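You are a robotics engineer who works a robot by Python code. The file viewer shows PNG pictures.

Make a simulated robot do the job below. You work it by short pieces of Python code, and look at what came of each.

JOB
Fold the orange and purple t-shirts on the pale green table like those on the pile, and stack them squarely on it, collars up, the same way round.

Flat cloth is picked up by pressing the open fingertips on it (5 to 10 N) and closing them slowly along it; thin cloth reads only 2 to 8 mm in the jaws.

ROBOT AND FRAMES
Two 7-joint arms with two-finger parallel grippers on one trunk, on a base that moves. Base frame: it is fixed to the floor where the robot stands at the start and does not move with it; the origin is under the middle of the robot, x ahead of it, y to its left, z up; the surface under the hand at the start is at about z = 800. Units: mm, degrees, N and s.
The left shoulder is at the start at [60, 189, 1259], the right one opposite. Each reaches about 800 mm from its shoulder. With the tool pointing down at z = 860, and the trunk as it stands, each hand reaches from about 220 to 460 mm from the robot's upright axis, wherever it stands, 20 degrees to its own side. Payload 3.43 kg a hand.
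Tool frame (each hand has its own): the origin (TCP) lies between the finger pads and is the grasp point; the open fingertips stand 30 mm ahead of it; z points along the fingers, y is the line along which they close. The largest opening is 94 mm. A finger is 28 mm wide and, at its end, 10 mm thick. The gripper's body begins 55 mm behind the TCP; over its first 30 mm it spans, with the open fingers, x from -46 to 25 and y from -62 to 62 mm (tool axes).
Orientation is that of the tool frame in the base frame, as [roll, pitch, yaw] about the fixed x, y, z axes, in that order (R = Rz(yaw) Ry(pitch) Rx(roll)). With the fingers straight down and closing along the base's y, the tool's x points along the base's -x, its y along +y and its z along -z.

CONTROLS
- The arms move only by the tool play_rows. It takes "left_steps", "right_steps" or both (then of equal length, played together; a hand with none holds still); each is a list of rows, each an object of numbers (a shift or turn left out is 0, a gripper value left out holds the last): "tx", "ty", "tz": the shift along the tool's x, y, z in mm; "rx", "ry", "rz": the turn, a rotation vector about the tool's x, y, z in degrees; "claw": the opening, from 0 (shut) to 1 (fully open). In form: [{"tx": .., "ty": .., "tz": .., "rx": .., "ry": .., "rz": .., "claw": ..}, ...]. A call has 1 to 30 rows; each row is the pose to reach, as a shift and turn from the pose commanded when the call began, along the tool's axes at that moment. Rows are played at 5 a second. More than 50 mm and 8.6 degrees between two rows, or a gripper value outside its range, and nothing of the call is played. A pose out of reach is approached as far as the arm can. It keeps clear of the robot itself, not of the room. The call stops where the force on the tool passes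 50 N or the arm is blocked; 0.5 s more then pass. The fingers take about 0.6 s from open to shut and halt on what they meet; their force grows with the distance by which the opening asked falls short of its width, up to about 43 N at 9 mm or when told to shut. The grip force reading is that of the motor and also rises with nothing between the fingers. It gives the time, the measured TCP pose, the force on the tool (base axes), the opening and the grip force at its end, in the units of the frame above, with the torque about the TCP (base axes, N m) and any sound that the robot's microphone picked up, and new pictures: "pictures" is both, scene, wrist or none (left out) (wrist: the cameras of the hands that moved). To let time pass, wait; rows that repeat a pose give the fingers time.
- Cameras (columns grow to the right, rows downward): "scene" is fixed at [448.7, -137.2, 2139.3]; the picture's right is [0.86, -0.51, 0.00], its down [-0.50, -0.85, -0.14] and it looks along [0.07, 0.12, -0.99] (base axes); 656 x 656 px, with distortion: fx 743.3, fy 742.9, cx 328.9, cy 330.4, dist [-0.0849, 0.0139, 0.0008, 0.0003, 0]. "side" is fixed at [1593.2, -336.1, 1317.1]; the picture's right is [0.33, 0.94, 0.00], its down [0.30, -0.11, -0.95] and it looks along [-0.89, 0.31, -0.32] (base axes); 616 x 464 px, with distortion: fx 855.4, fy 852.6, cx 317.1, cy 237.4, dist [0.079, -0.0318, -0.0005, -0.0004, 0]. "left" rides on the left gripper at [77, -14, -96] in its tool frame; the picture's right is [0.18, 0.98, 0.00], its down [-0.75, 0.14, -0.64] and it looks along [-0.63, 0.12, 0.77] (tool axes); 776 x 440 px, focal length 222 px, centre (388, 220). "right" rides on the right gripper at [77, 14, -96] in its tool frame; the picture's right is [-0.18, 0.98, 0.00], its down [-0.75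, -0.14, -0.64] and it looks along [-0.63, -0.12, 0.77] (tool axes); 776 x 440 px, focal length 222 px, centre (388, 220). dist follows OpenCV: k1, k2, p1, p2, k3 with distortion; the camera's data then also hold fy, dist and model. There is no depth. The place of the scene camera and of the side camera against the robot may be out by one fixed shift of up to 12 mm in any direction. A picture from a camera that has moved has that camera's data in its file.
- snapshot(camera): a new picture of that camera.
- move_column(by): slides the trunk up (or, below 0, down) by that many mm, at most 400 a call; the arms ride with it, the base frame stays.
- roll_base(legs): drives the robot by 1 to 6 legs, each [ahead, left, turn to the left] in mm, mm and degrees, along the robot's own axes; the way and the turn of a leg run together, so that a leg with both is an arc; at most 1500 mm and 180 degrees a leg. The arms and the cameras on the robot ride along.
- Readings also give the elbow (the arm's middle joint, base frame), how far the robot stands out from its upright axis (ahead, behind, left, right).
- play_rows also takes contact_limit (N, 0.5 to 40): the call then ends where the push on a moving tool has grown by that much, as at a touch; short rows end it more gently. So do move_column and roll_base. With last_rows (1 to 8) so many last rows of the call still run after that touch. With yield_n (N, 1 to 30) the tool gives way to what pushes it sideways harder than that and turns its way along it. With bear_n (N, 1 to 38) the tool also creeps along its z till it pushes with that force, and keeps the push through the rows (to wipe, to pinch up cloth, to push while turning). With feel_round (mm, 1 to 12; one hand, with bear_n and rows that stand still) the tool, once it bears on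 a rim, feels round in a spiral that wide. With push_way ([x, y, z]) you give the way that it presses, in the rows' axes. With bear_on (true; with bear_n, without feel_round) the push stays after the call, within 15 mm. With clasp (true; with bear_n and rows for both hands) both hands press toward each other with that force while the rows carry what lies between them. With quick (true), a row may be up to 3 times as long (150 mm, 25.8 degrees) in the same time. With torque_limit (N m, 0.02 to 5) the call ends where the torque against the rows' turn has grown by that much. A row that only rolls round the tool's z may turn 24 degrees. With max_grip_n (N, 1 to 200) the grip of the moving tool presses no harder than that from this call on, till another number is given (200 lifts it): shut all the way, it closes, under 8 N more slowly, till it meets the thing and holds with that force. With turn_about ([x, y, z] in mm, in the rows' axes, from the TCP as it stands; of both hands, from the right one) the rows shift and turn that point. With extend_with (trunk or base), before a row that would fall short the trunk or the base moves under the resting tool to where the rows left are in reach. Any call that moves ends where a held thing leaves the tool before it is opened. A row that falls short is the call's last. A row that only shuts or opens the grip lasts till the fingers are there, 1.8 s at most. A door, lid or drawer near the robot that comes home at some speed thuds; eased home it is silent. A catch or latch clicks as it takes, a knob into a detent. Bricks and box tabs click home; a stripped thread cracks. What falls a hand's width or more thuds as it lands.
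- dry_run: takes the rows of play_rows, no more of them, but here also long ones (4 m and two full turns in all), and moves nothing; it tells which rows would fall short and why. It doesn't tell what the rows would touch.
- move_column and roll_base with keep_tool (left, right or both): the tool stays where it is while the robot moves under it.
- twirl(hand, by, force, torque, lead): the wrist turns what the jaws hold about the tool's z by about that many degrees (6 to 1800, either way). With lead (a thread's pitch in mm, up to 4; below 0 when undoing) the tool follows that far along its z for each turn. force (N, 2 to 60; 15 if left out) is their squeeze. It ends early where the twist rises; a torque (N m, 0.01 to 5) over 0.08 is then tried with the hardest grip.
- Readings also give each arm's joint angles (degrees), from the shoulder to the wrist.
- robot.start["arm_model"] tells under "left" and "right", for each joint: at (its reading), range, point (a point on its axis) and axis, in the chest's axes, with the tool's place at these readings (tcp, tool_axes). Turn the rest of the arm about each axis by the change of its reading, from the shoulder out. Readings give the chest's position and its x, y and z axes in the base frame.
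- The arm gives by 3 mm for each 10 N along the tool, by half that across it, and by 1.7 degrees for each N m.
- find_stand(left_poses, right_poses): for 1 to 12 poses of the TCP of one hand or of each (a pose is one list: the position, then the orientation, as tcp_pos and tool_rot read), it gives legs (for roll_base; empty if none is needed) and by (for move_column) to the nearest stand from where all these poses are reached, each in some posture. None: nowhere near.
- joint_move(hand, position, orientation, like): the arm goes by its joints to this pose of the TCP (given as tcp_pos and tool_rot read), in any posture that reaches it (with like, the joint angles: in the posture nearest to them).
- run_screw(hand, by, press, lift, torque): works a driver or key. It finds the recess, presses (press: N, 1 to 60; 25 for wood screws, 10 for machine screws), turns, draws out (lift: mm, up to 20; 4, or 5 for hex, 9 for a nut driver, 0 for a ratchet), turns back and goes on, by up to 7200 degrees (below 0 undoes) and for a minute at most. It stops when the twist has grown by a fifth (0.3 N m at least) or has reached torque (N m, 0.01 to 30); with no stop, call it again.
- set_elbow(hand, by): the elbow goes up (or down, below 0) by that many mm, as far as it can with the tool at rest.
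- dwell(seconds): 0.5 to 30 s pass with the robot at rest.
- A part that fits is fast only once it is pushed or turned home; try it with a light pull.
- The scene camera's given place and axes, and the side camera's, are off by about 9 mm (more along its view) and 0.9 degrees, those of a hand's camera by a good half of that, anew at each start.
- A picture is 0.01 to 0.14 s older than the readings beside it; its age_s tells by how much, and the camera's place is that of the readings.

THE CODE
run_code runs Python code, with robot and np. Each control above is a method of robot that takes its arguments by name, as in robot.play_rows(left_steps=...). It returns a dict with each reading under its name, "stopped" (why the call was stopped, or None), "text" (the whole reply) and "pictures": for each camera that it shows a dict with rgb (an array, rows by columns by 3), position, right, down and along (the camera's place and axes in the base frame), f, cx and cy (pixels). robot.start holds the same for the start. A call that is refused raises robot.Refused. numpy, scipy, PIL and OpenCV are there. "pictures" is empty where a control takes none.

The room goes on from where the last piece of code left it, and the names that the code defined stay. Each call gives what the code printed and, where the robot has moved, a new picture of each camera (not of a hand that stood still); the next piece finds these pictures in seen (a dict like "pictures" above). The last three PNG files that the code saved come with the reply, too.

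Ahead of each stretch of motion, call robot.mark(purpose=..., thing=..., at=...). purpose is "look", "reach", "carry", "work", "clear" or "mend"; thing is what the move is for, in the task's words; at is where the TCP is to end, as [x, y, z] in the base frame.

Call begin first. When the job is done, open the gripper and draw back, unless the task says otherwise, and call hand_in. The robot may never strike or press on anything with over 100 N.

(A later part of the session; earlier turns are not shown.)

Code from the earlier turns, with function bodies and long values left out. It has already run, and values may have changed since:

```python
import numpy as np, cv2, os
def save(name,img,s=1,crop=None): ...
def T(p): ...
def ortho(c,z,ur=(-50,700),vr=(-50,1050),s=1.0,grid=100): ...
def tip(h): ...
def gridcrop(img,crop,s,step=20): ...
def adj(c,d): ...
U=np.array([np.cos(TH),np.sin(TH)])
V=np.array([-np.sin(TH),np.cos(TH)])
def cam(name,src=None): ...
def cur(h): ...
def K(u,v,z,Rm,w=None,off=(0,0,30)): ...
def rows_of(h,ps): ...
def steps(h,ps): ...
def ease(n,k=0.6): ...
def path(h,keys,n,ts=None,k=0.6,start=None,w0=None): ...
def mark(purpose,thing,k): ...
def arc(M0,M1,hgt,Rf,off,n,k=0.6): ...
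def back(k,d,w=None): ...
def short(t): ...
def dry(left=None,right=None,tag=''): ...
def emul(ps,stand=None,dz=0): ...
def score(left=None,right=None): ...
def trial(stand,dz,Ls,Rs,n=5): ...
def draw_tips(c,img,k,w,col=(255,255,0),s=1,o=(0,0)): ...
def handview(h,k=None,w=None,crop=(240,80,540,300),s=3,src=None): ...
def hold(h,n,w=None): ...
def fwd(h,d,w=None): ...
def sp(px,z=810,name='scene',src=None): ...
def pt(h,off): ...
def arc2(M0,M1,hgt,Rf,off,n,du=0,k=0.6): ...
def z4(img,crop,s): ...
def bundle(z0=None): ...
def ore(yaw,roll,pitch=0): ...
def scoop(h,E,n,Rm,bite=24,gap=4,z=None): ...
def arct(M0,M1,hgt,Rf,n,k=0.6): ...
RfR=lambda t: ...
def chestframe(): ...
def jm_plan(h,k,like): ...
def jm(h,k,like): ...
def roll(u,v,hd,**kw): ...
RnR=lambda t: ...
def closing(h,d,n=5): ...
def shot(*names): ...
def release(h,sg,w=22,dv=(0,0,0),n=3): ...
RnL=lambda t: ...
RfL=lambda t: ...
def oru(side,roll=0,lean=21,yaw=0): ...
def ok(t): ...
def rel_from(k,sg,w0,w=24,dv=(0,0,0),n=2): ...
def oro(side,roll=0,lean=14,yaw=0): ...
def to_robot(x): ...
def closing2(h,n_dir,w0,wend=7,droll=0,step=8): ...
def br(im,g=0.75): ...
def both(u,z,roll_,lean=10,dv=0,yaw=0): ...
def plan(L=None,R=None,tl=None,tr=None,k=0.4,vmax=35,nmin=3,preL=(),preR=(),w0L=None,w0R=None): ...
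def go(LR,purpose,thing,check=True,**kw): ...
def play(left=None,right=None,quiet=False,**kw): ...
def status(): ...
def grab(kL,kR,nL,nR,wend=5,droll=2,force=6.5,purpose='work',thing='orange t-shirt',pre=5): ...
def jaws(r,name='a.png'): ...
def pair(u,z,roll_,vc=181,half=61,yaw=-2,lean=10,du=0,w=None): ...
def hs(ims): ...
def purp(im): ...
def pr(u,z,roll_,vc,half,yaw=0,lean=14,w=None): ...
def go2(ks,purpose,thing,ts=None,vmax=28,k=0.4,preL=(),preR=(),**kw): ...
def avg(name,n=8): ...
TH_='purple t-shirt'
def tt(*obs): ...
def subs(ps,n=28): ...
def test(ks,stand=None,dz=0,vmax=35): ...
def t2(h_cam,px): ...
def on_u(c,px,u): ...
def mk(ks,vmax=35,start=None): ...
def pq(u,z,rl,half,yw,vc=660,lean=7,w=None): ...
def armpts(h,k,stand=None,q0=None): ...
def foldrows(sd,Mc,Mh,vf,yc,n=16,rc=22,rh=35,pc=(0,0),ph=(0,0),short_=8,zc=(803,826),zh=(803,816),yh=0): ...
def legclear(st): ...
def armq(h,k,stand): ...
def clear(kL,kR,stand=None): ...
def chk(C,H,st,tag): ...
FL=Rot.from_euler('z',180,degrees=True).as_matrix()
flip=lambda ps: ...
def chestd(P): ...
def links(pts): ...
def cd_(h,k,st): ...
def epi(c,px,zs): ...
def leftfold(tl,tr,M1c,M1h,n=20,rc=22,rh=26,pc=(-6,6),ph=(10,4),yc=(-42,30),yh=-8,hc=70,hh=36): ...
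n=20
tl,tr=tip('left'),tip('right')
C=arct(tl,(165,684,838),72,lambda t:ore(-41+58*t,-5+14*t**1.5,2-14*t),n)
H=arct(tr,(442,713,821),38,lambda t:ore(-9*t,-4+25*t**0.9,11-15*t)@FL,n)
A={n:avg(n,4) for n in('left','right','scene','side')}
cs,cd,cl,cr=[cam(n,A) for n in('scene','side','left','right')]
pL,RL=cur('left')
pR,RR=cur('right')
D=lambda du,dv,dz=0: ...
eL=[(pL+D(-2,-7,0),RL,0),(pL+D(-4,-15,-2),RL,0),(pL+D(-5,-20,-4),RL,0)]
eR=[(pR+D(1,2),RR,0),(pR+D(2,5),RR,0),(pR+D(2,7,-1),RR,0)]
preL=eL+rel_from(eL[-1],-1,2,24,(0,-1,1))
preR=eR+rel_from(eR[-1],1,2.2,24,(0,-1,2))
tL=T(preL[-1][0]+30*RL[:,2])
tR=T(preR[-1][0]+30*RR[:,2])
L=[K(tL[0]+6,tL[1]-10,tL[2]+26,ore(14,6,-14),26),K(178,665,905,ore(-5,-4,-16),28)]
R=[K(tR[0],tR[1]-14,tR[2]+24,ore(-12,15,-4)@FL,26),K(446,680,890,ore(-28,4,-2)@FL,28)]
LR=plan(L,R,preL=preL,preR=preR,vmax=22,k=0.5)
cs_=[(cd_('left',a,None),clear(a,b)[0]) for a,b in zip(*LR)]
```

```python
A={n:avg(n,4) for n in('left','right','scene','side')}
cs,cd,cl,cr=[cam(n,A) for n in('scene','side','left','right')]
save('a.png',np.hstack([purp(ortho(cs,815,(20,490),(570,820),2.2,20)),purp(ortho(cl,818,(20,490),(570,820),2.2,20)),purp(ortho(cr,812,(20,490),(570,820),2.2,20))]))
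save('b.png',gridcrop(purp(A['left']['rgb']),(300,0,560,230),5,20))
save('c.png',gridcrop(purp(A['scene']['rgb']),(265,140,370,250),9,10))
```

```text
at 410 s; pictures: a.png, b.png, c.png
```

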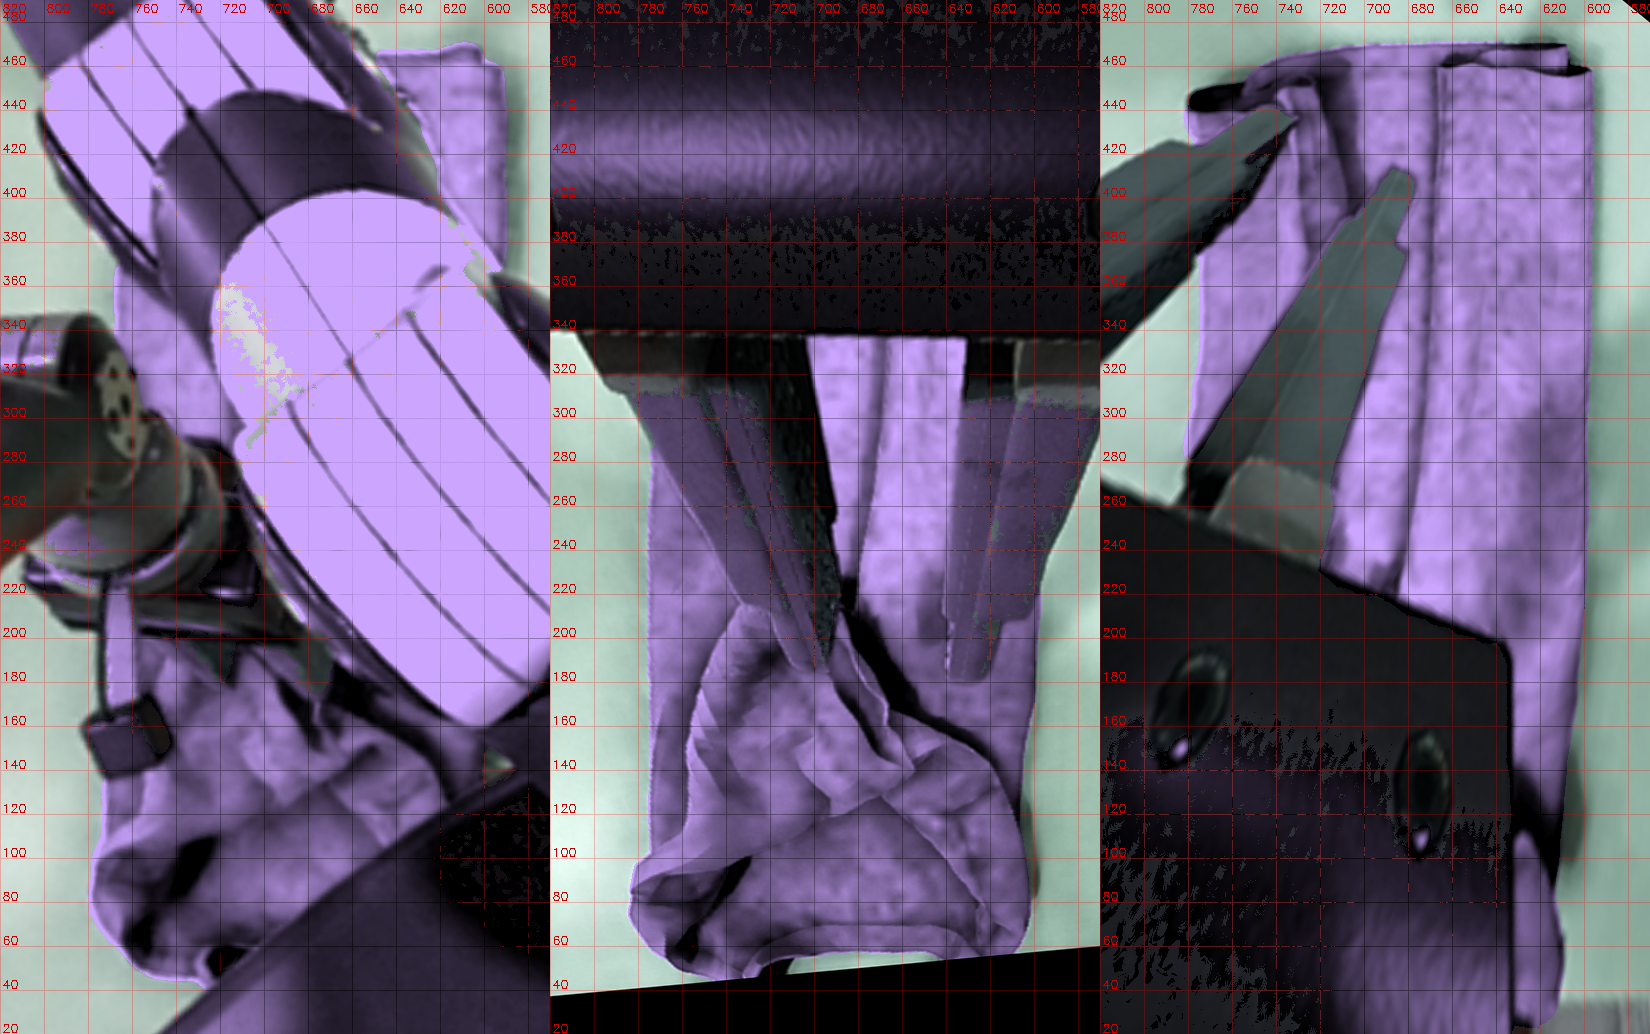

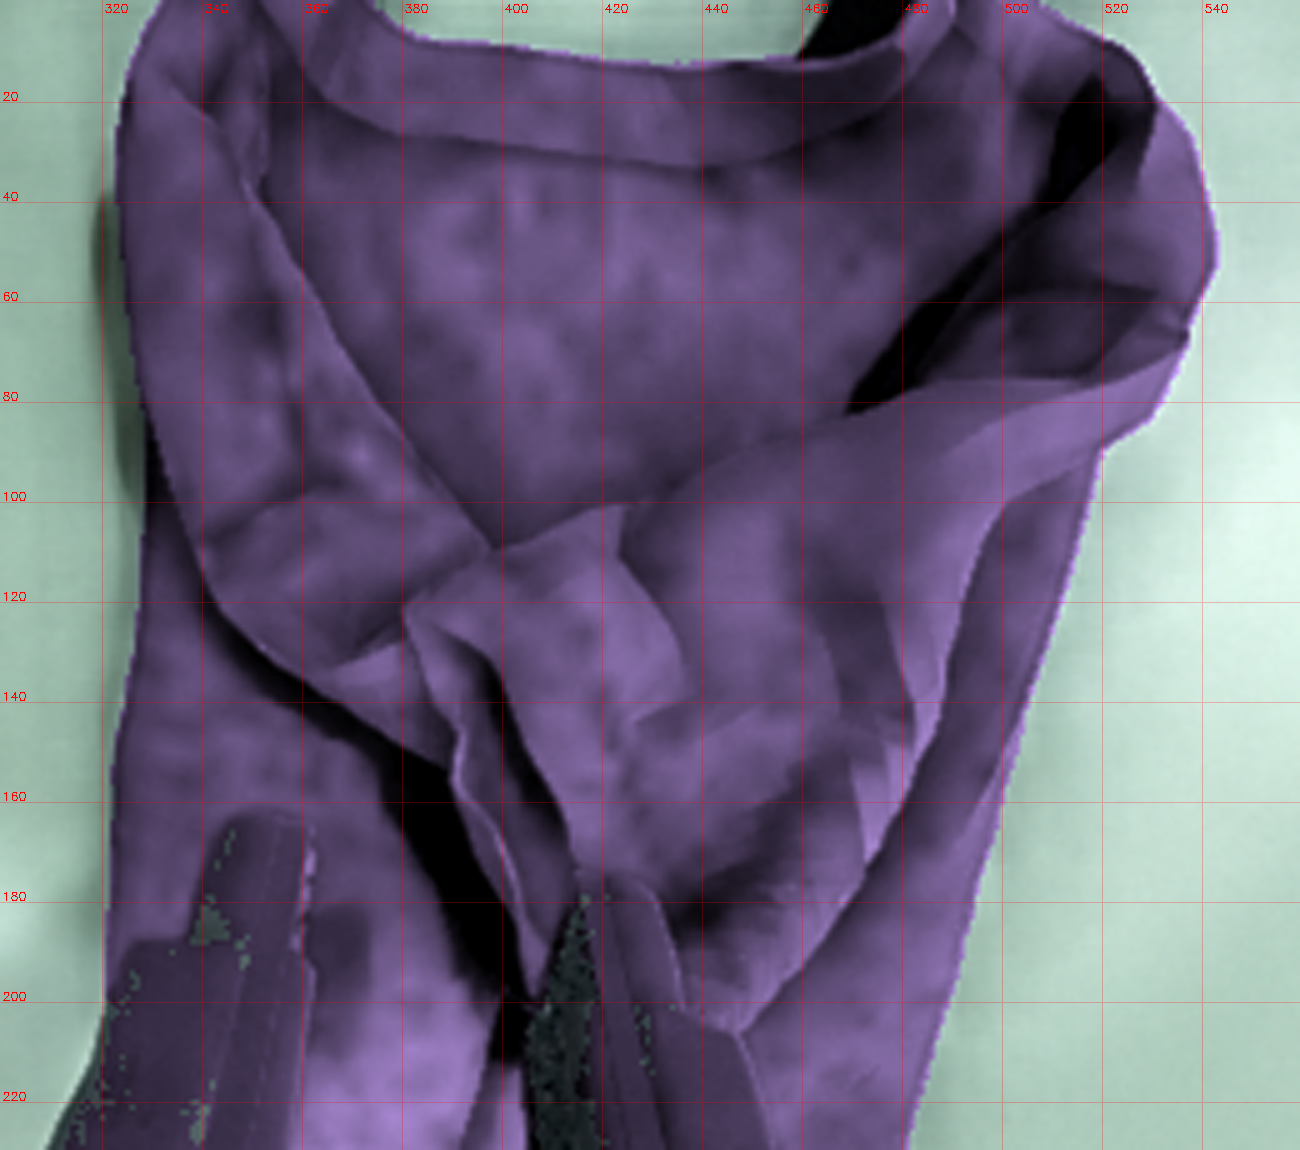

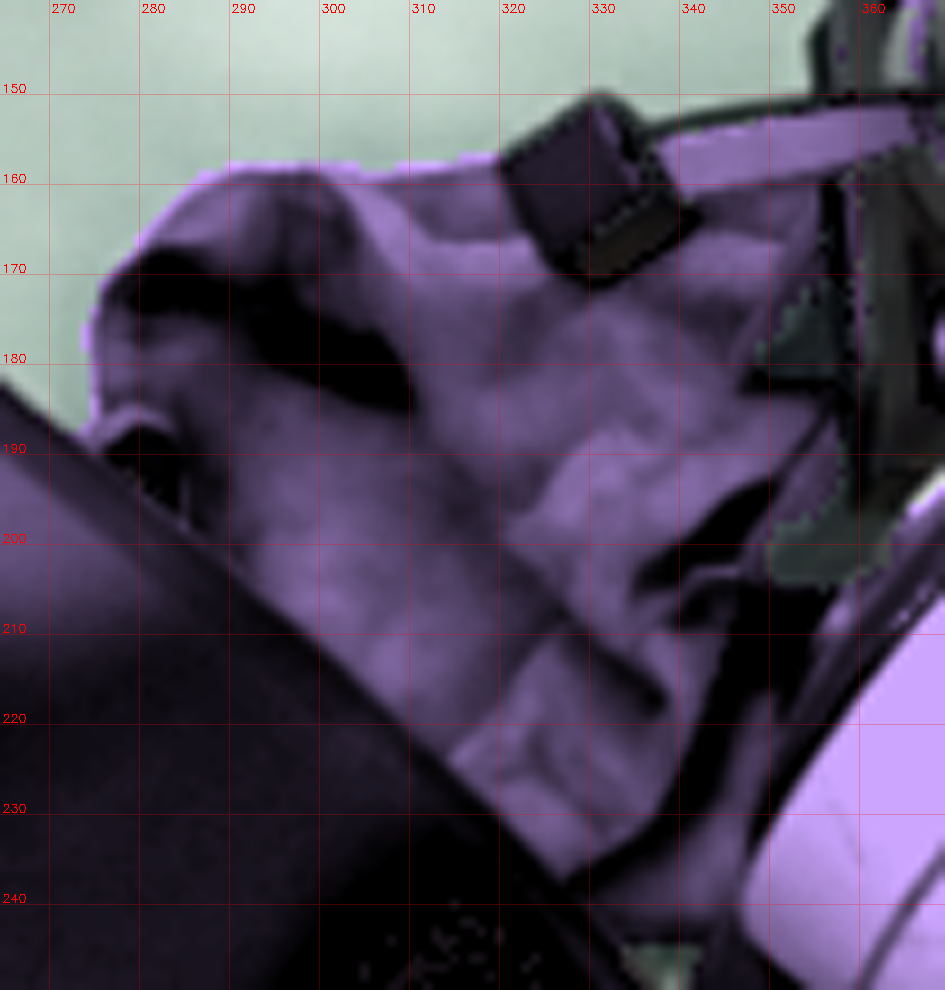

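```python
kL=K(72,757,880,oro(1,2,12,0),56); kR=K(70,621,884,oro(-1,2,12,0),52)
mark('reach',TH_,kR)
r=roll(-282,686,0); status()
if not r['stopped']:
    LR=plan([K(55,740,900,oro(1,-6,4,25),45),kL],[K(150,560,895,oro(-1,0,6,10),40),kR],vmax=30,k=0.5)
    cs_=[(cd_('left',a,None),cd_('right',b,None),clear(a,b)[0]) for a,b in zip(*LR)]; print(cs_)
    if min(min(c[:2]) for c in cs_)>=122 and min(c[2] for c in cs_)>=135:
        r=go(LR,'reach',TH_,pictures='both')
```

```text
t 412.6 base [-282.  683.] 0.5 chest 1259
  l [ 11.7 659.3 902.9] w 28.8 gf 0.1 F [-0.6, 0.2, -0.6] q [-41, 26, 70, 55, 4, 45, -8]
  r [227.5 501.7 887.9] w 26.6 gf 0.0 F [-0.4, 0.2, 0.5] q [2, 35, 72, 34, 6, 37, -118]
[(193, 267, 192), (196, 266, 205), (200, 265, 220), (201, 262, 220), (198, 253, 208), (195, 233, 195), (190, 211, 185), (185, 191, 177), (183, 180, 171)]
t 415.3 base [-282.  683.] 0.5 chest 1256
  l [ 72.4 757.3 880. ] w 54.8 gf 0.1 F [0.4, 0.1, -0.5] q [-14, 8, 91, 62, 39, 18, -114]
  r [ 70.9 620.8 883.6] w 50.5 gf 0.0 F [-0.2, 0.0, 0.7] q [-15, 4, 96, 60, 36, 19, -109]
at 415 s; pictures: scene, right, left, side
```

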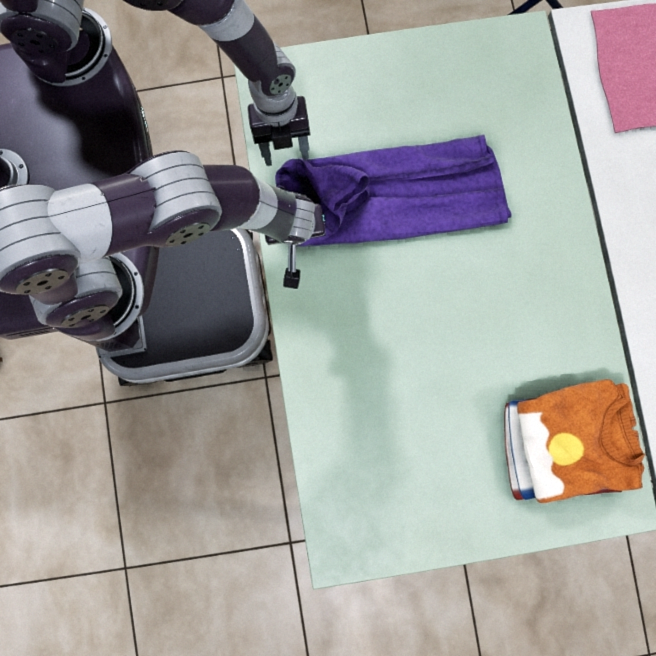

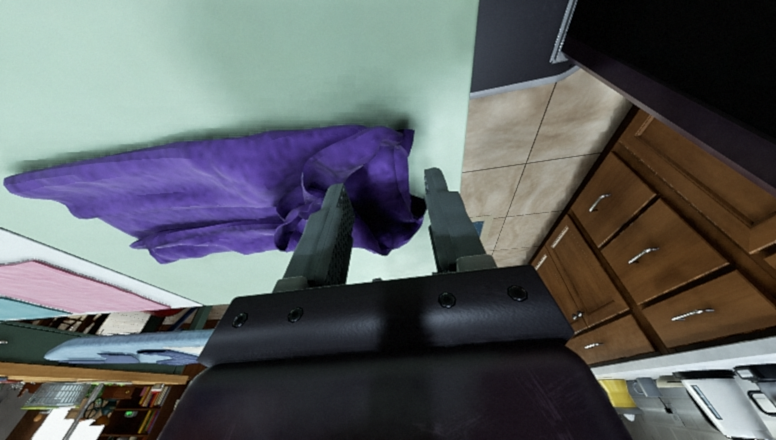

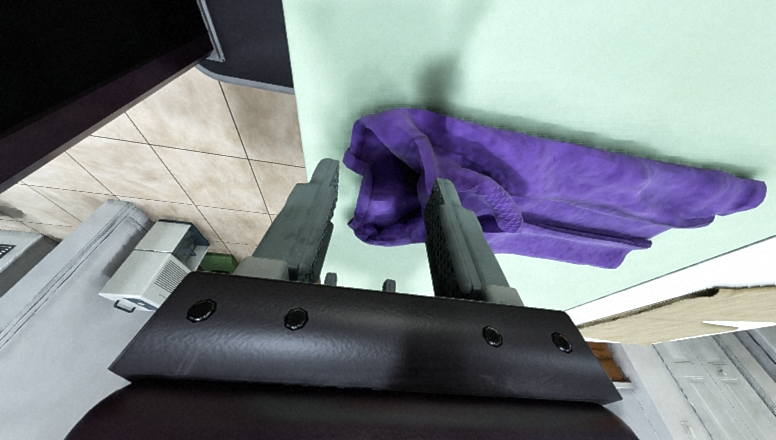

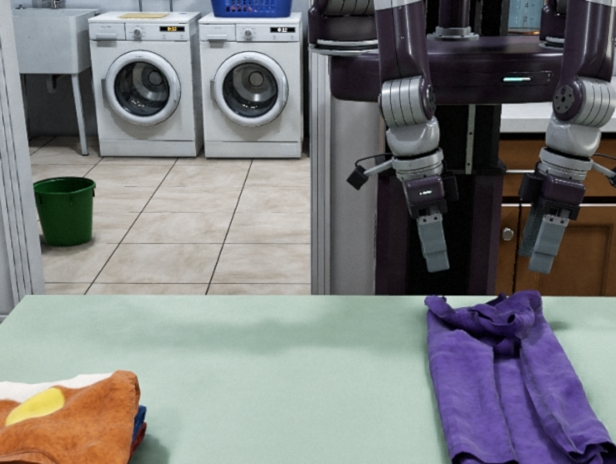

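```python
A={n:avg(n,4) for n in('left','right','scene','side')}
cs,cd,cl,cr=[cam(n,A) for n in('scene','side','left','right')]
save('a.png',np.hstack([purp(ortho(cs,812,(20,490),(570,820),2.2,20)),purp(ortho(cl,815,(20,490),(570,820),2.2,20)),purp(ortho(cr,815,(20,490),(570,820),2.2,20))]))
save('b.png',np.hstack([gridcrop(purp(A['left']['rgb']),(330,95,470,255),5.5,10),gridcrop(purp(A['right']['rgb']),(290,110,440,270),5.5,10)]))
save('c.png',gridcrop(purp(A['side']['rgb']),(415,280,565,370),9,10))
```

```text
at 415 s; pictures: a.png, b.png, c.png
```

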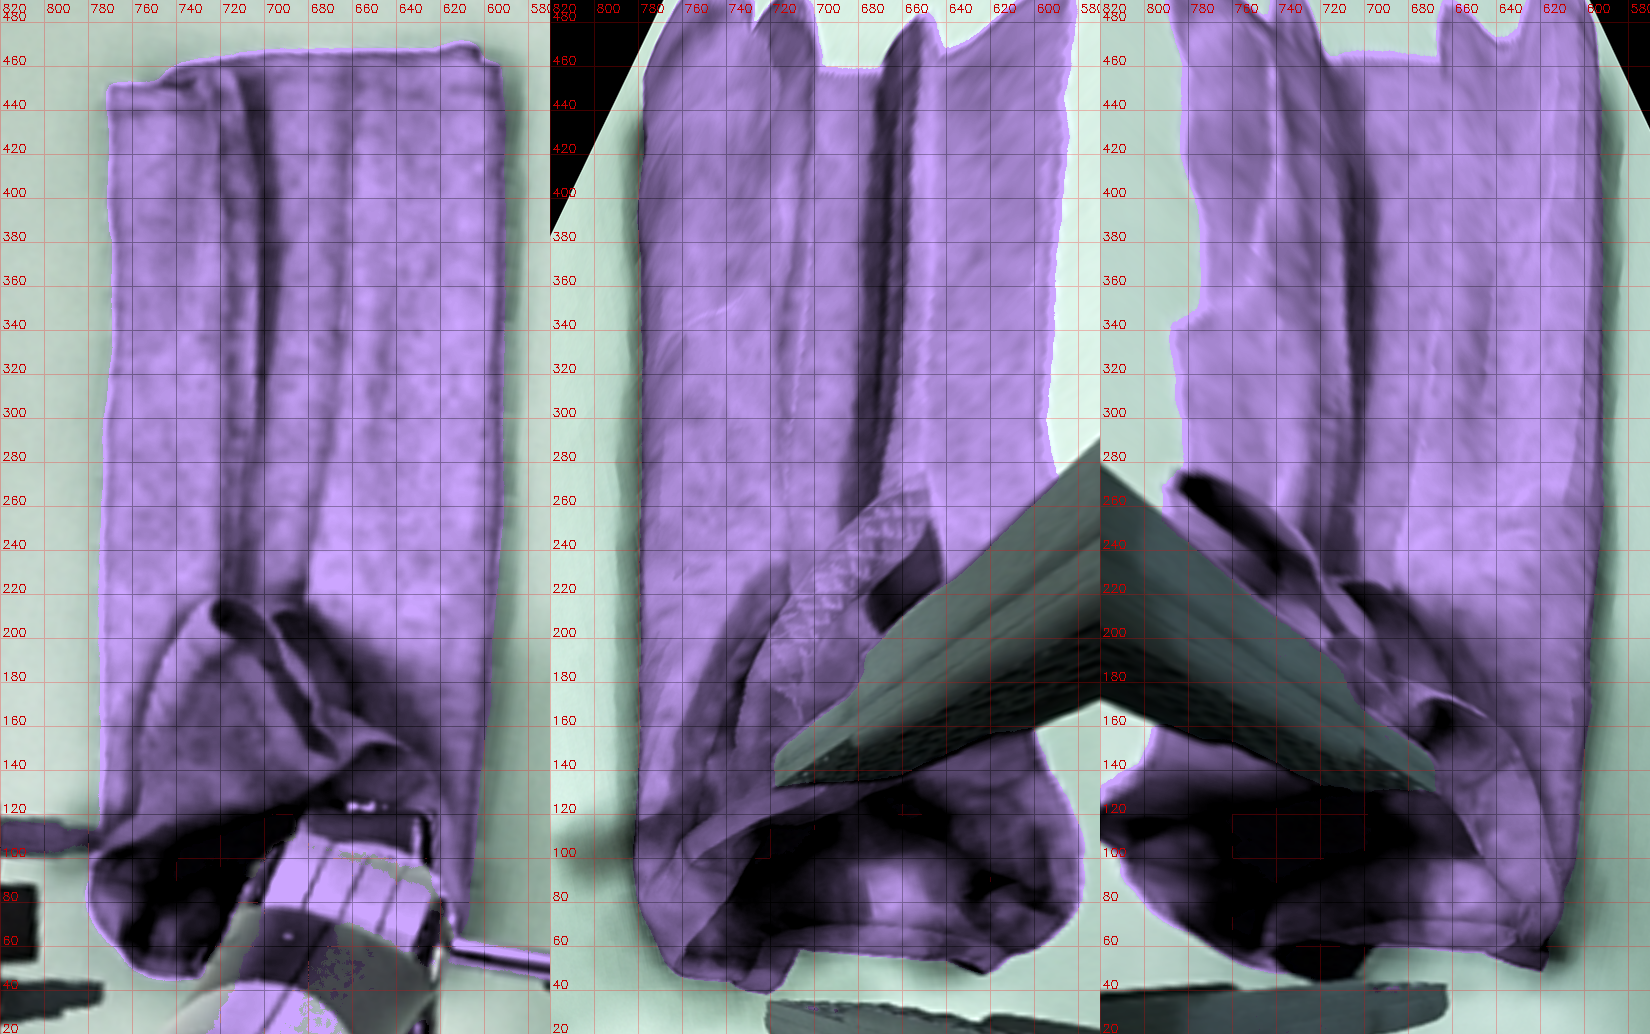

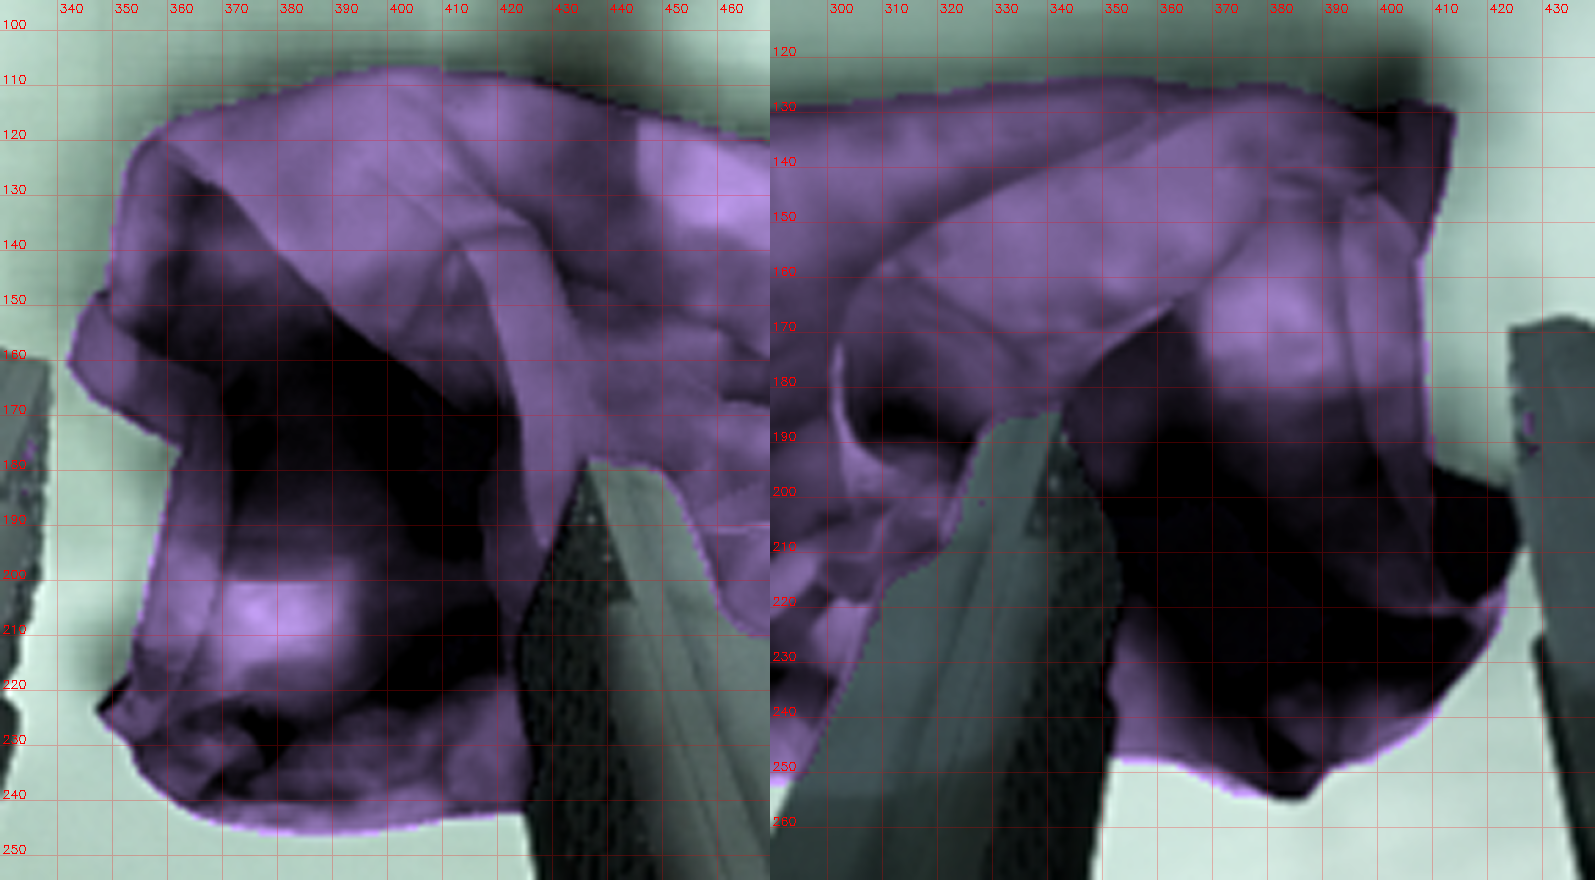

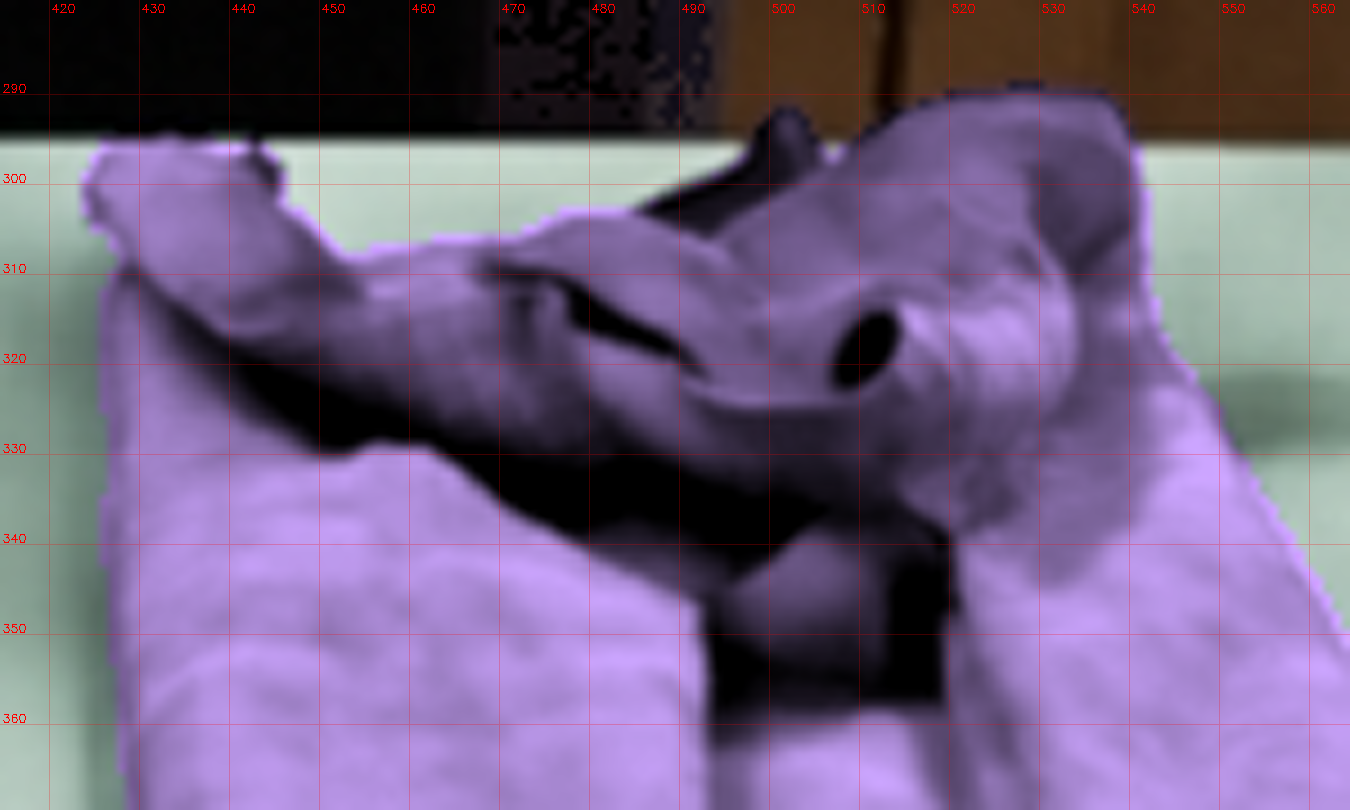

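```python
nU=np.array([1,0.])
kL,_=scoop('left',(46,754),nU,oro(1,3,11,0),56,5,806)
kR,_=scoop('right',(51,626),nU,oro(-1,3,11,0),43,5,809)
print(clear(kL,kR),cd_('left',kL,None),cd_('right',kR,None))
LR=plan([back(kL,50),back(kL,20)],[back(kR,50),back(kR,20)],vmax=18,k=0.4)
r=go(LR,'reach',TH_,pictures='both')
if r:
    pc=r['pictures']; save('a.png',np.hstack([purp(z4(pc[h]['rgb'],(260,60,520,260),3)) for h in('left','right')]))
```

```text
(160, 0, 0, 292, 289) 164 164
t 417.1 base [-282.  683.] 0.5 chest 1255
  l [ 71.2 757.6 825.3] w 60.8 gf 0.0 F [0.6, 0.0, -0.3] q [-15, 22, 90, 55, 53, 12, -128]
  r [ 68.8 621.7 827.7] w 47.5 gf 0.2 F [-0.4, 0.0, 0.8] q [-16, 18, 94, 53, 50, 13, -122]
at 417 s; pictures: scene, right, left, side, a.png
```

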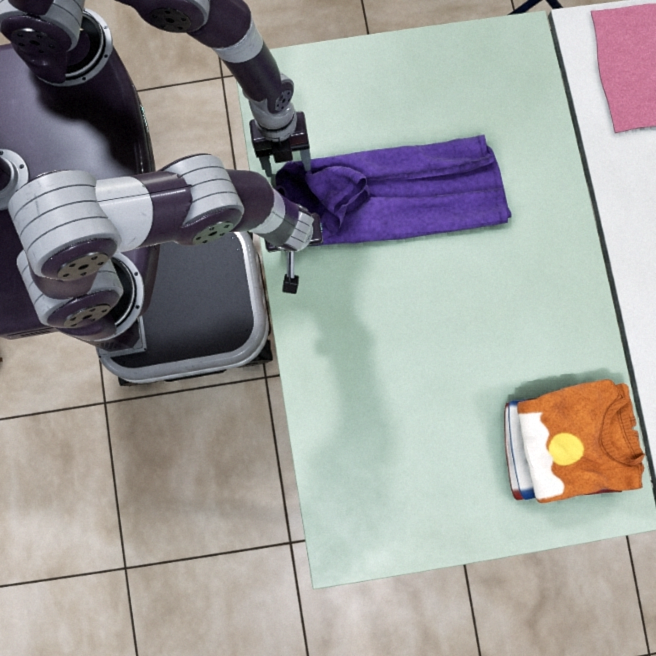

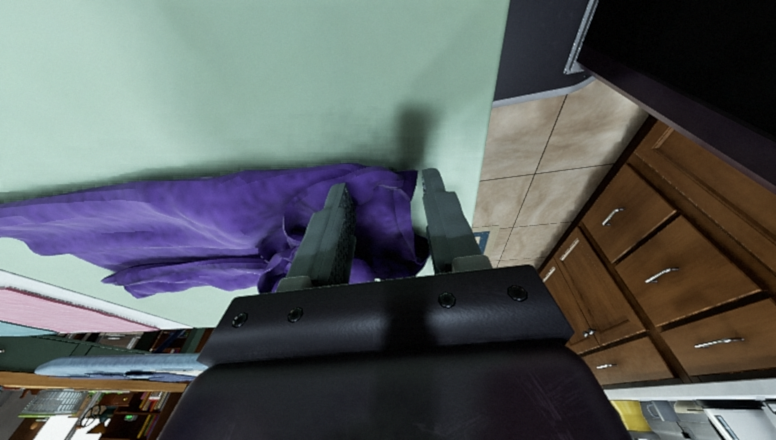

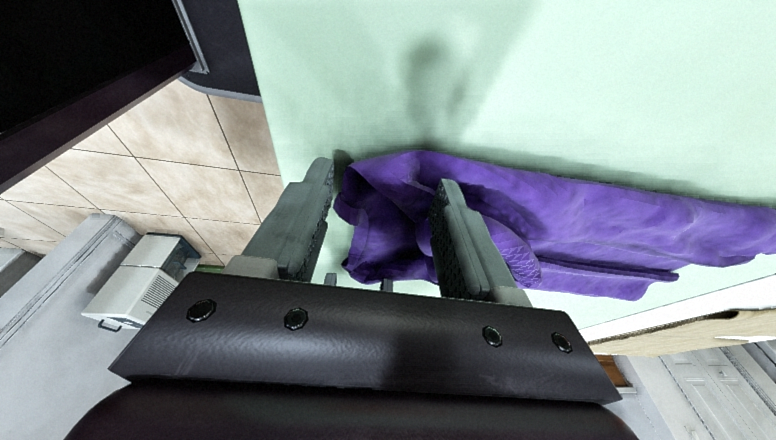

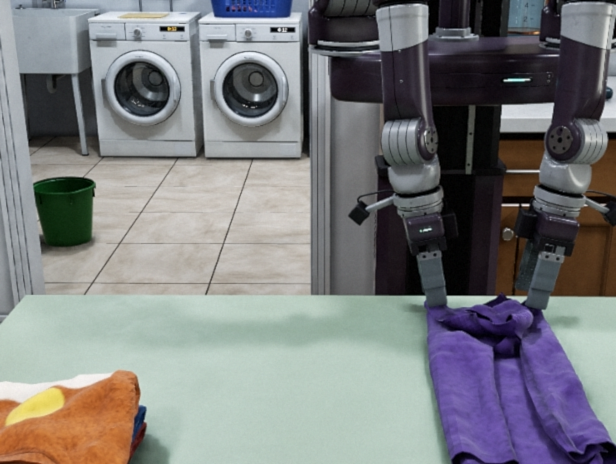

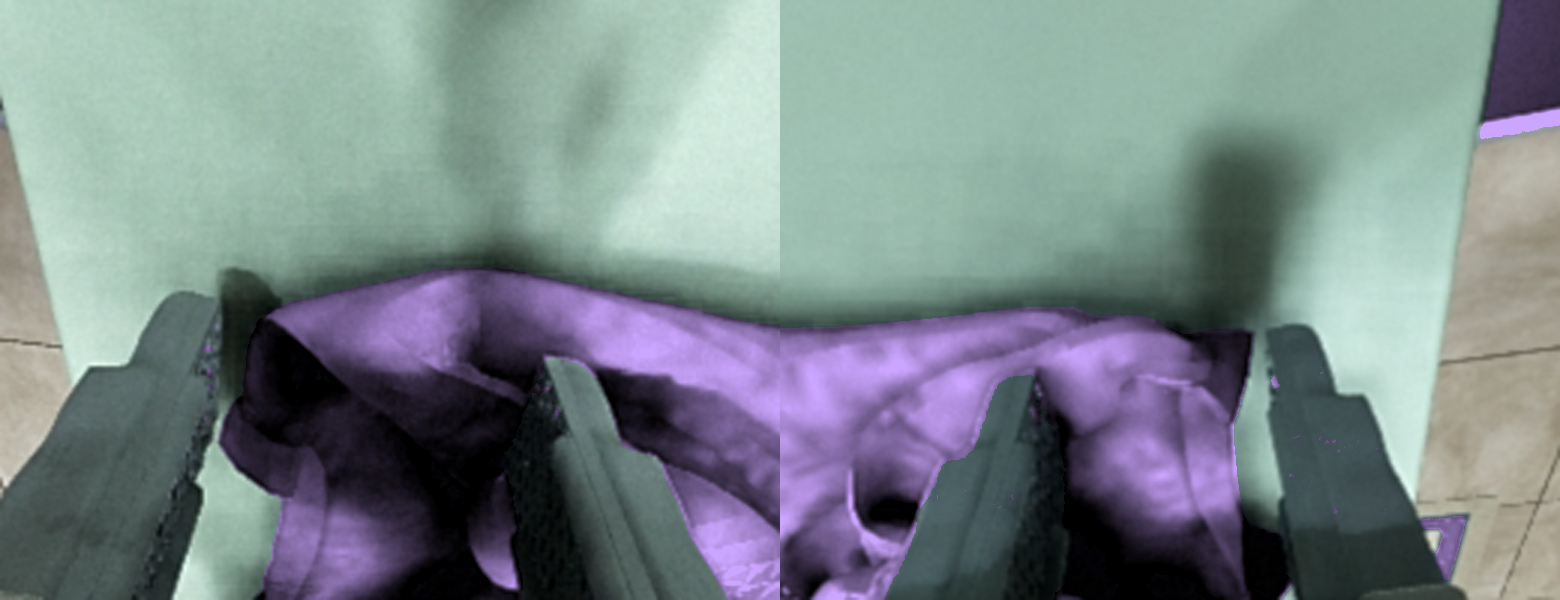

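```python
kL,_=scoop('left',(45,755),nU,oro(1,3,11,0),56,5,805)
kR,_=scoop('right',(50.5,625),nU,oro(-1,3,11,0),43,5,809)
r=grab(kL,kR,nU,nU,wend=5,droll=1,force=7,purpose='work',thing=TH_)
if r: jaws(r)
```

```text
t 418.2 base [-282.  683.] 0.5 chest 1253
  l [ 70.8 755.1 808.2] w 60.8 gf 0.0 F [0.7, 0.1, 0.4] q [-15, 27, 88, 54, 60, 11, -135]
  r [ 69.1 623.9 811.4] w 47.5 gf 0.0 F [-0.4, -0.1, 1.1] q [-16, 24, 92, 51, 56, 12, -128]
pressed {'left': (np.float64(802.8), 6.7), 'right': (np.float64(806.7), 6.4)}
t 422.5 base [-282.  683.] 0.5 chest 1253
  l [ 99.3 754.2 803.4] w 7.5 gf 5.8 F [-2.0, 0.4, 7.3] q [-14, 33, 81, 53, 56, 12, -132]
  r [ 90.7 625.2 807.5] w 4.2 gf 42.6 F [-1.5, 0.2, 5.6] q [-16, 29, 87, 50, 53, 12, -126]
at 423 s; pictures: scene, right, left, side, a.png
```

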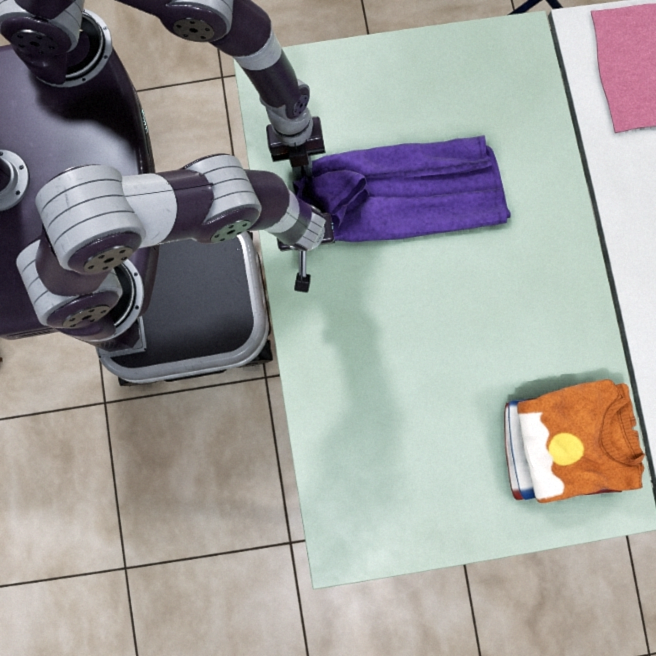

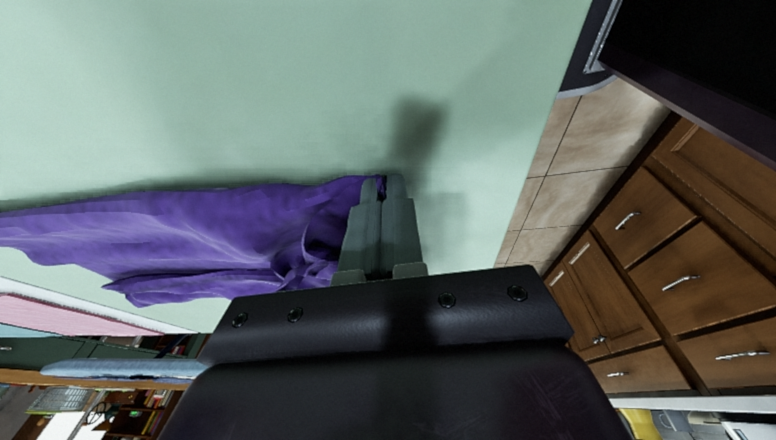

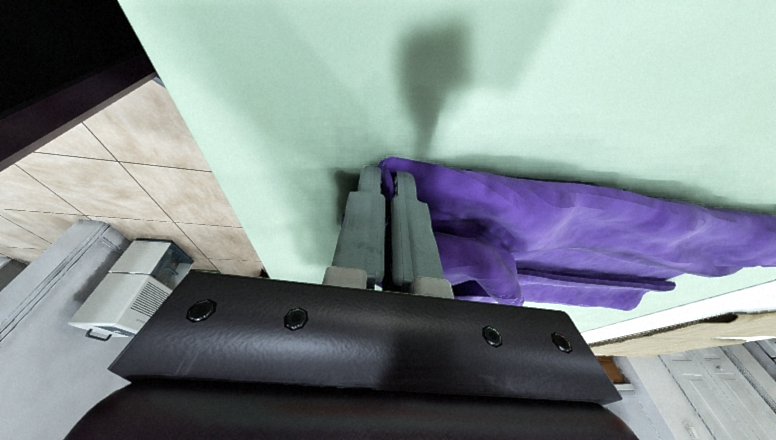

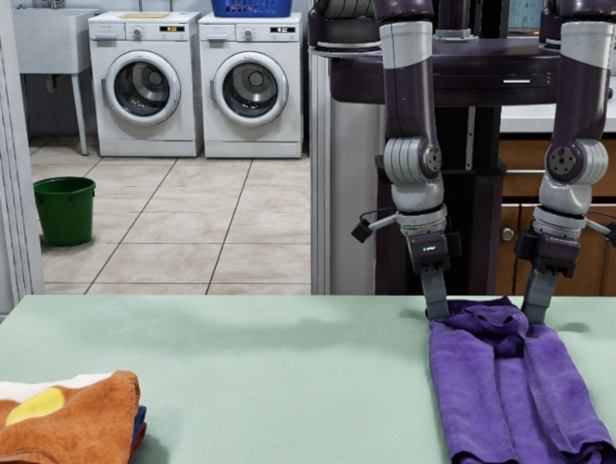

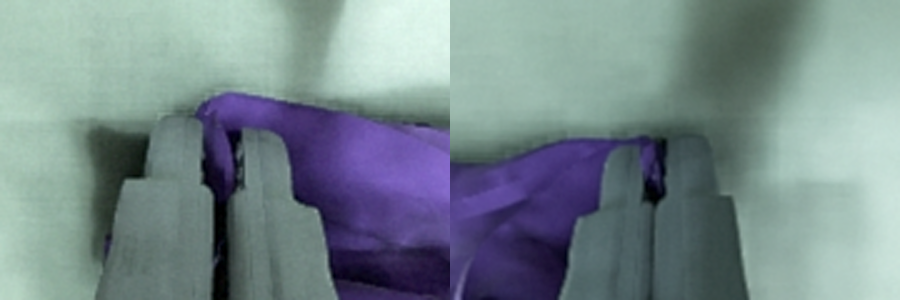

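```python
def hk(uL,uR,z,rl,dv=0,w=0): return K(uL,754+dv,z-2,oro(1,rl,11,0),w),K(uR,625+dv,z+2,oro(-1,rl,11,0),w)
ks=[hk(104,96,835,4),hk(128,123,885,4,-1),hk(165,163,915,2,-2)]
r=go2(ks,'work',TH_,vmax=20,k=0.4,pictures='both')
if r: jaws(r)
```

```text
t 425.5 base [-282.  683.] 0.5 chest 1257
  l [164.8 752.8 910.9] w 4.3 gf 42.5 F [0.1, 0.0, -0.4] q [-12, 34, 47, 77, 31, 21, -107]
  r [163.1 623.1 915. ] w 4.0 gf 42.9 F [-0.5, 0.0, 0.4] q [-12, 25, 62, 67, 26, 24, -101]
at 426 s; pictures: scene, right, left, side, a.png
```

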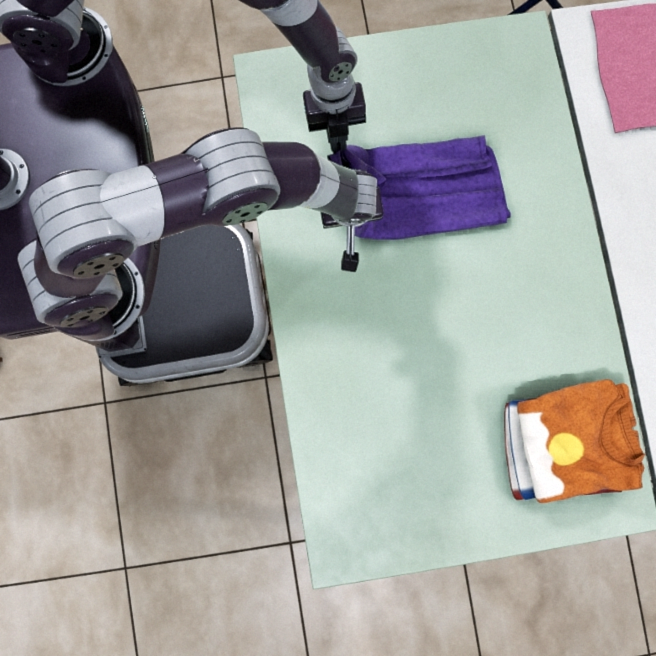

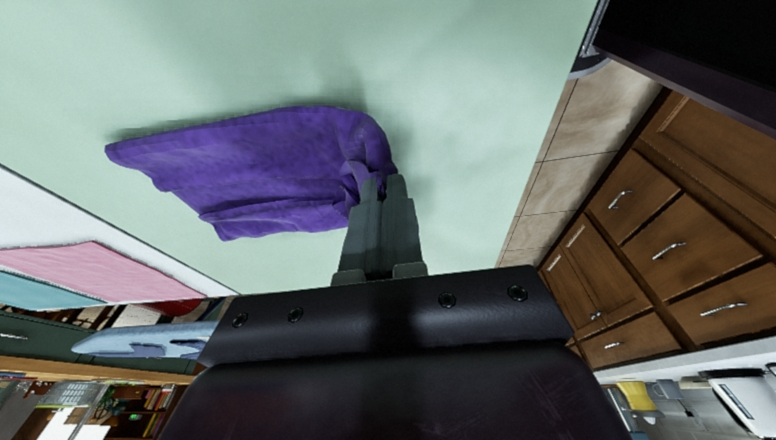

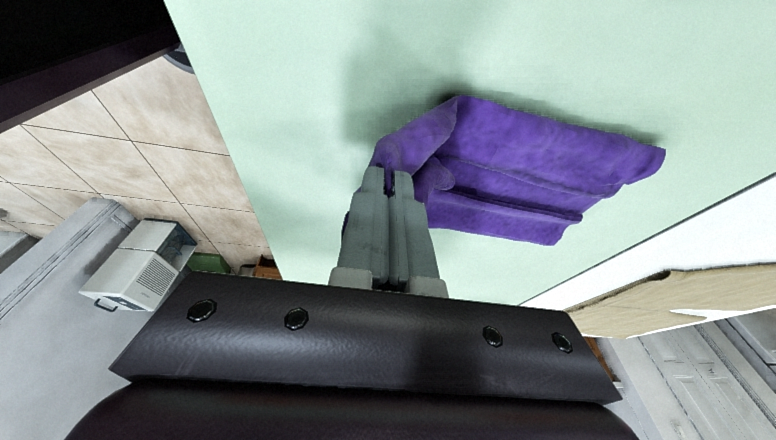

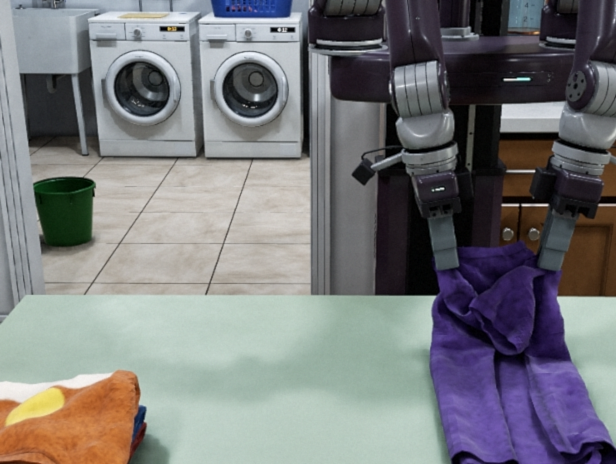

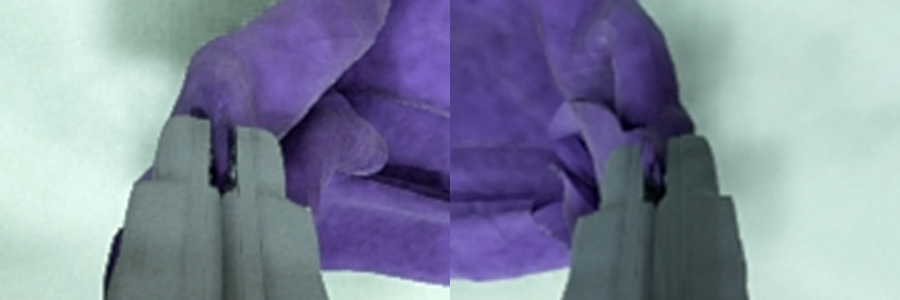

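```python
st=(-55,681,0.5)
dn=[hk(404,408,885,-7,-5),hk(416,423,842,-15,-6)]
L,R=[path(h,[k[i] for k in dn],8,start=hk(392,390,913,2,-4)[i]) for i,h in enumerate(('left','right'))]
s=score(emul(L,st),emul(R,st)); print(s)
if s=='OK':
    mark('work',TH_,dn[-1][1])
    r=roll(*st); status()
```

```text
OK
t 427.8 base [-56. 679.] 0.6 chest 1256
  l [395.9 751.1 909.6] w 4.3 gf 43.0 F [0.1, 0.2, -0.6] q [-12, 34, 47, 77, 31, 21, -107]
  r [394.2 621.9 914.6] w 4.0 gf 43.2 F [-0.4, -0.1, 0.5] q [-12, 25, 62, 66, 26, 24, -101]
at 428 s; pictures: scene, right, left, side
```

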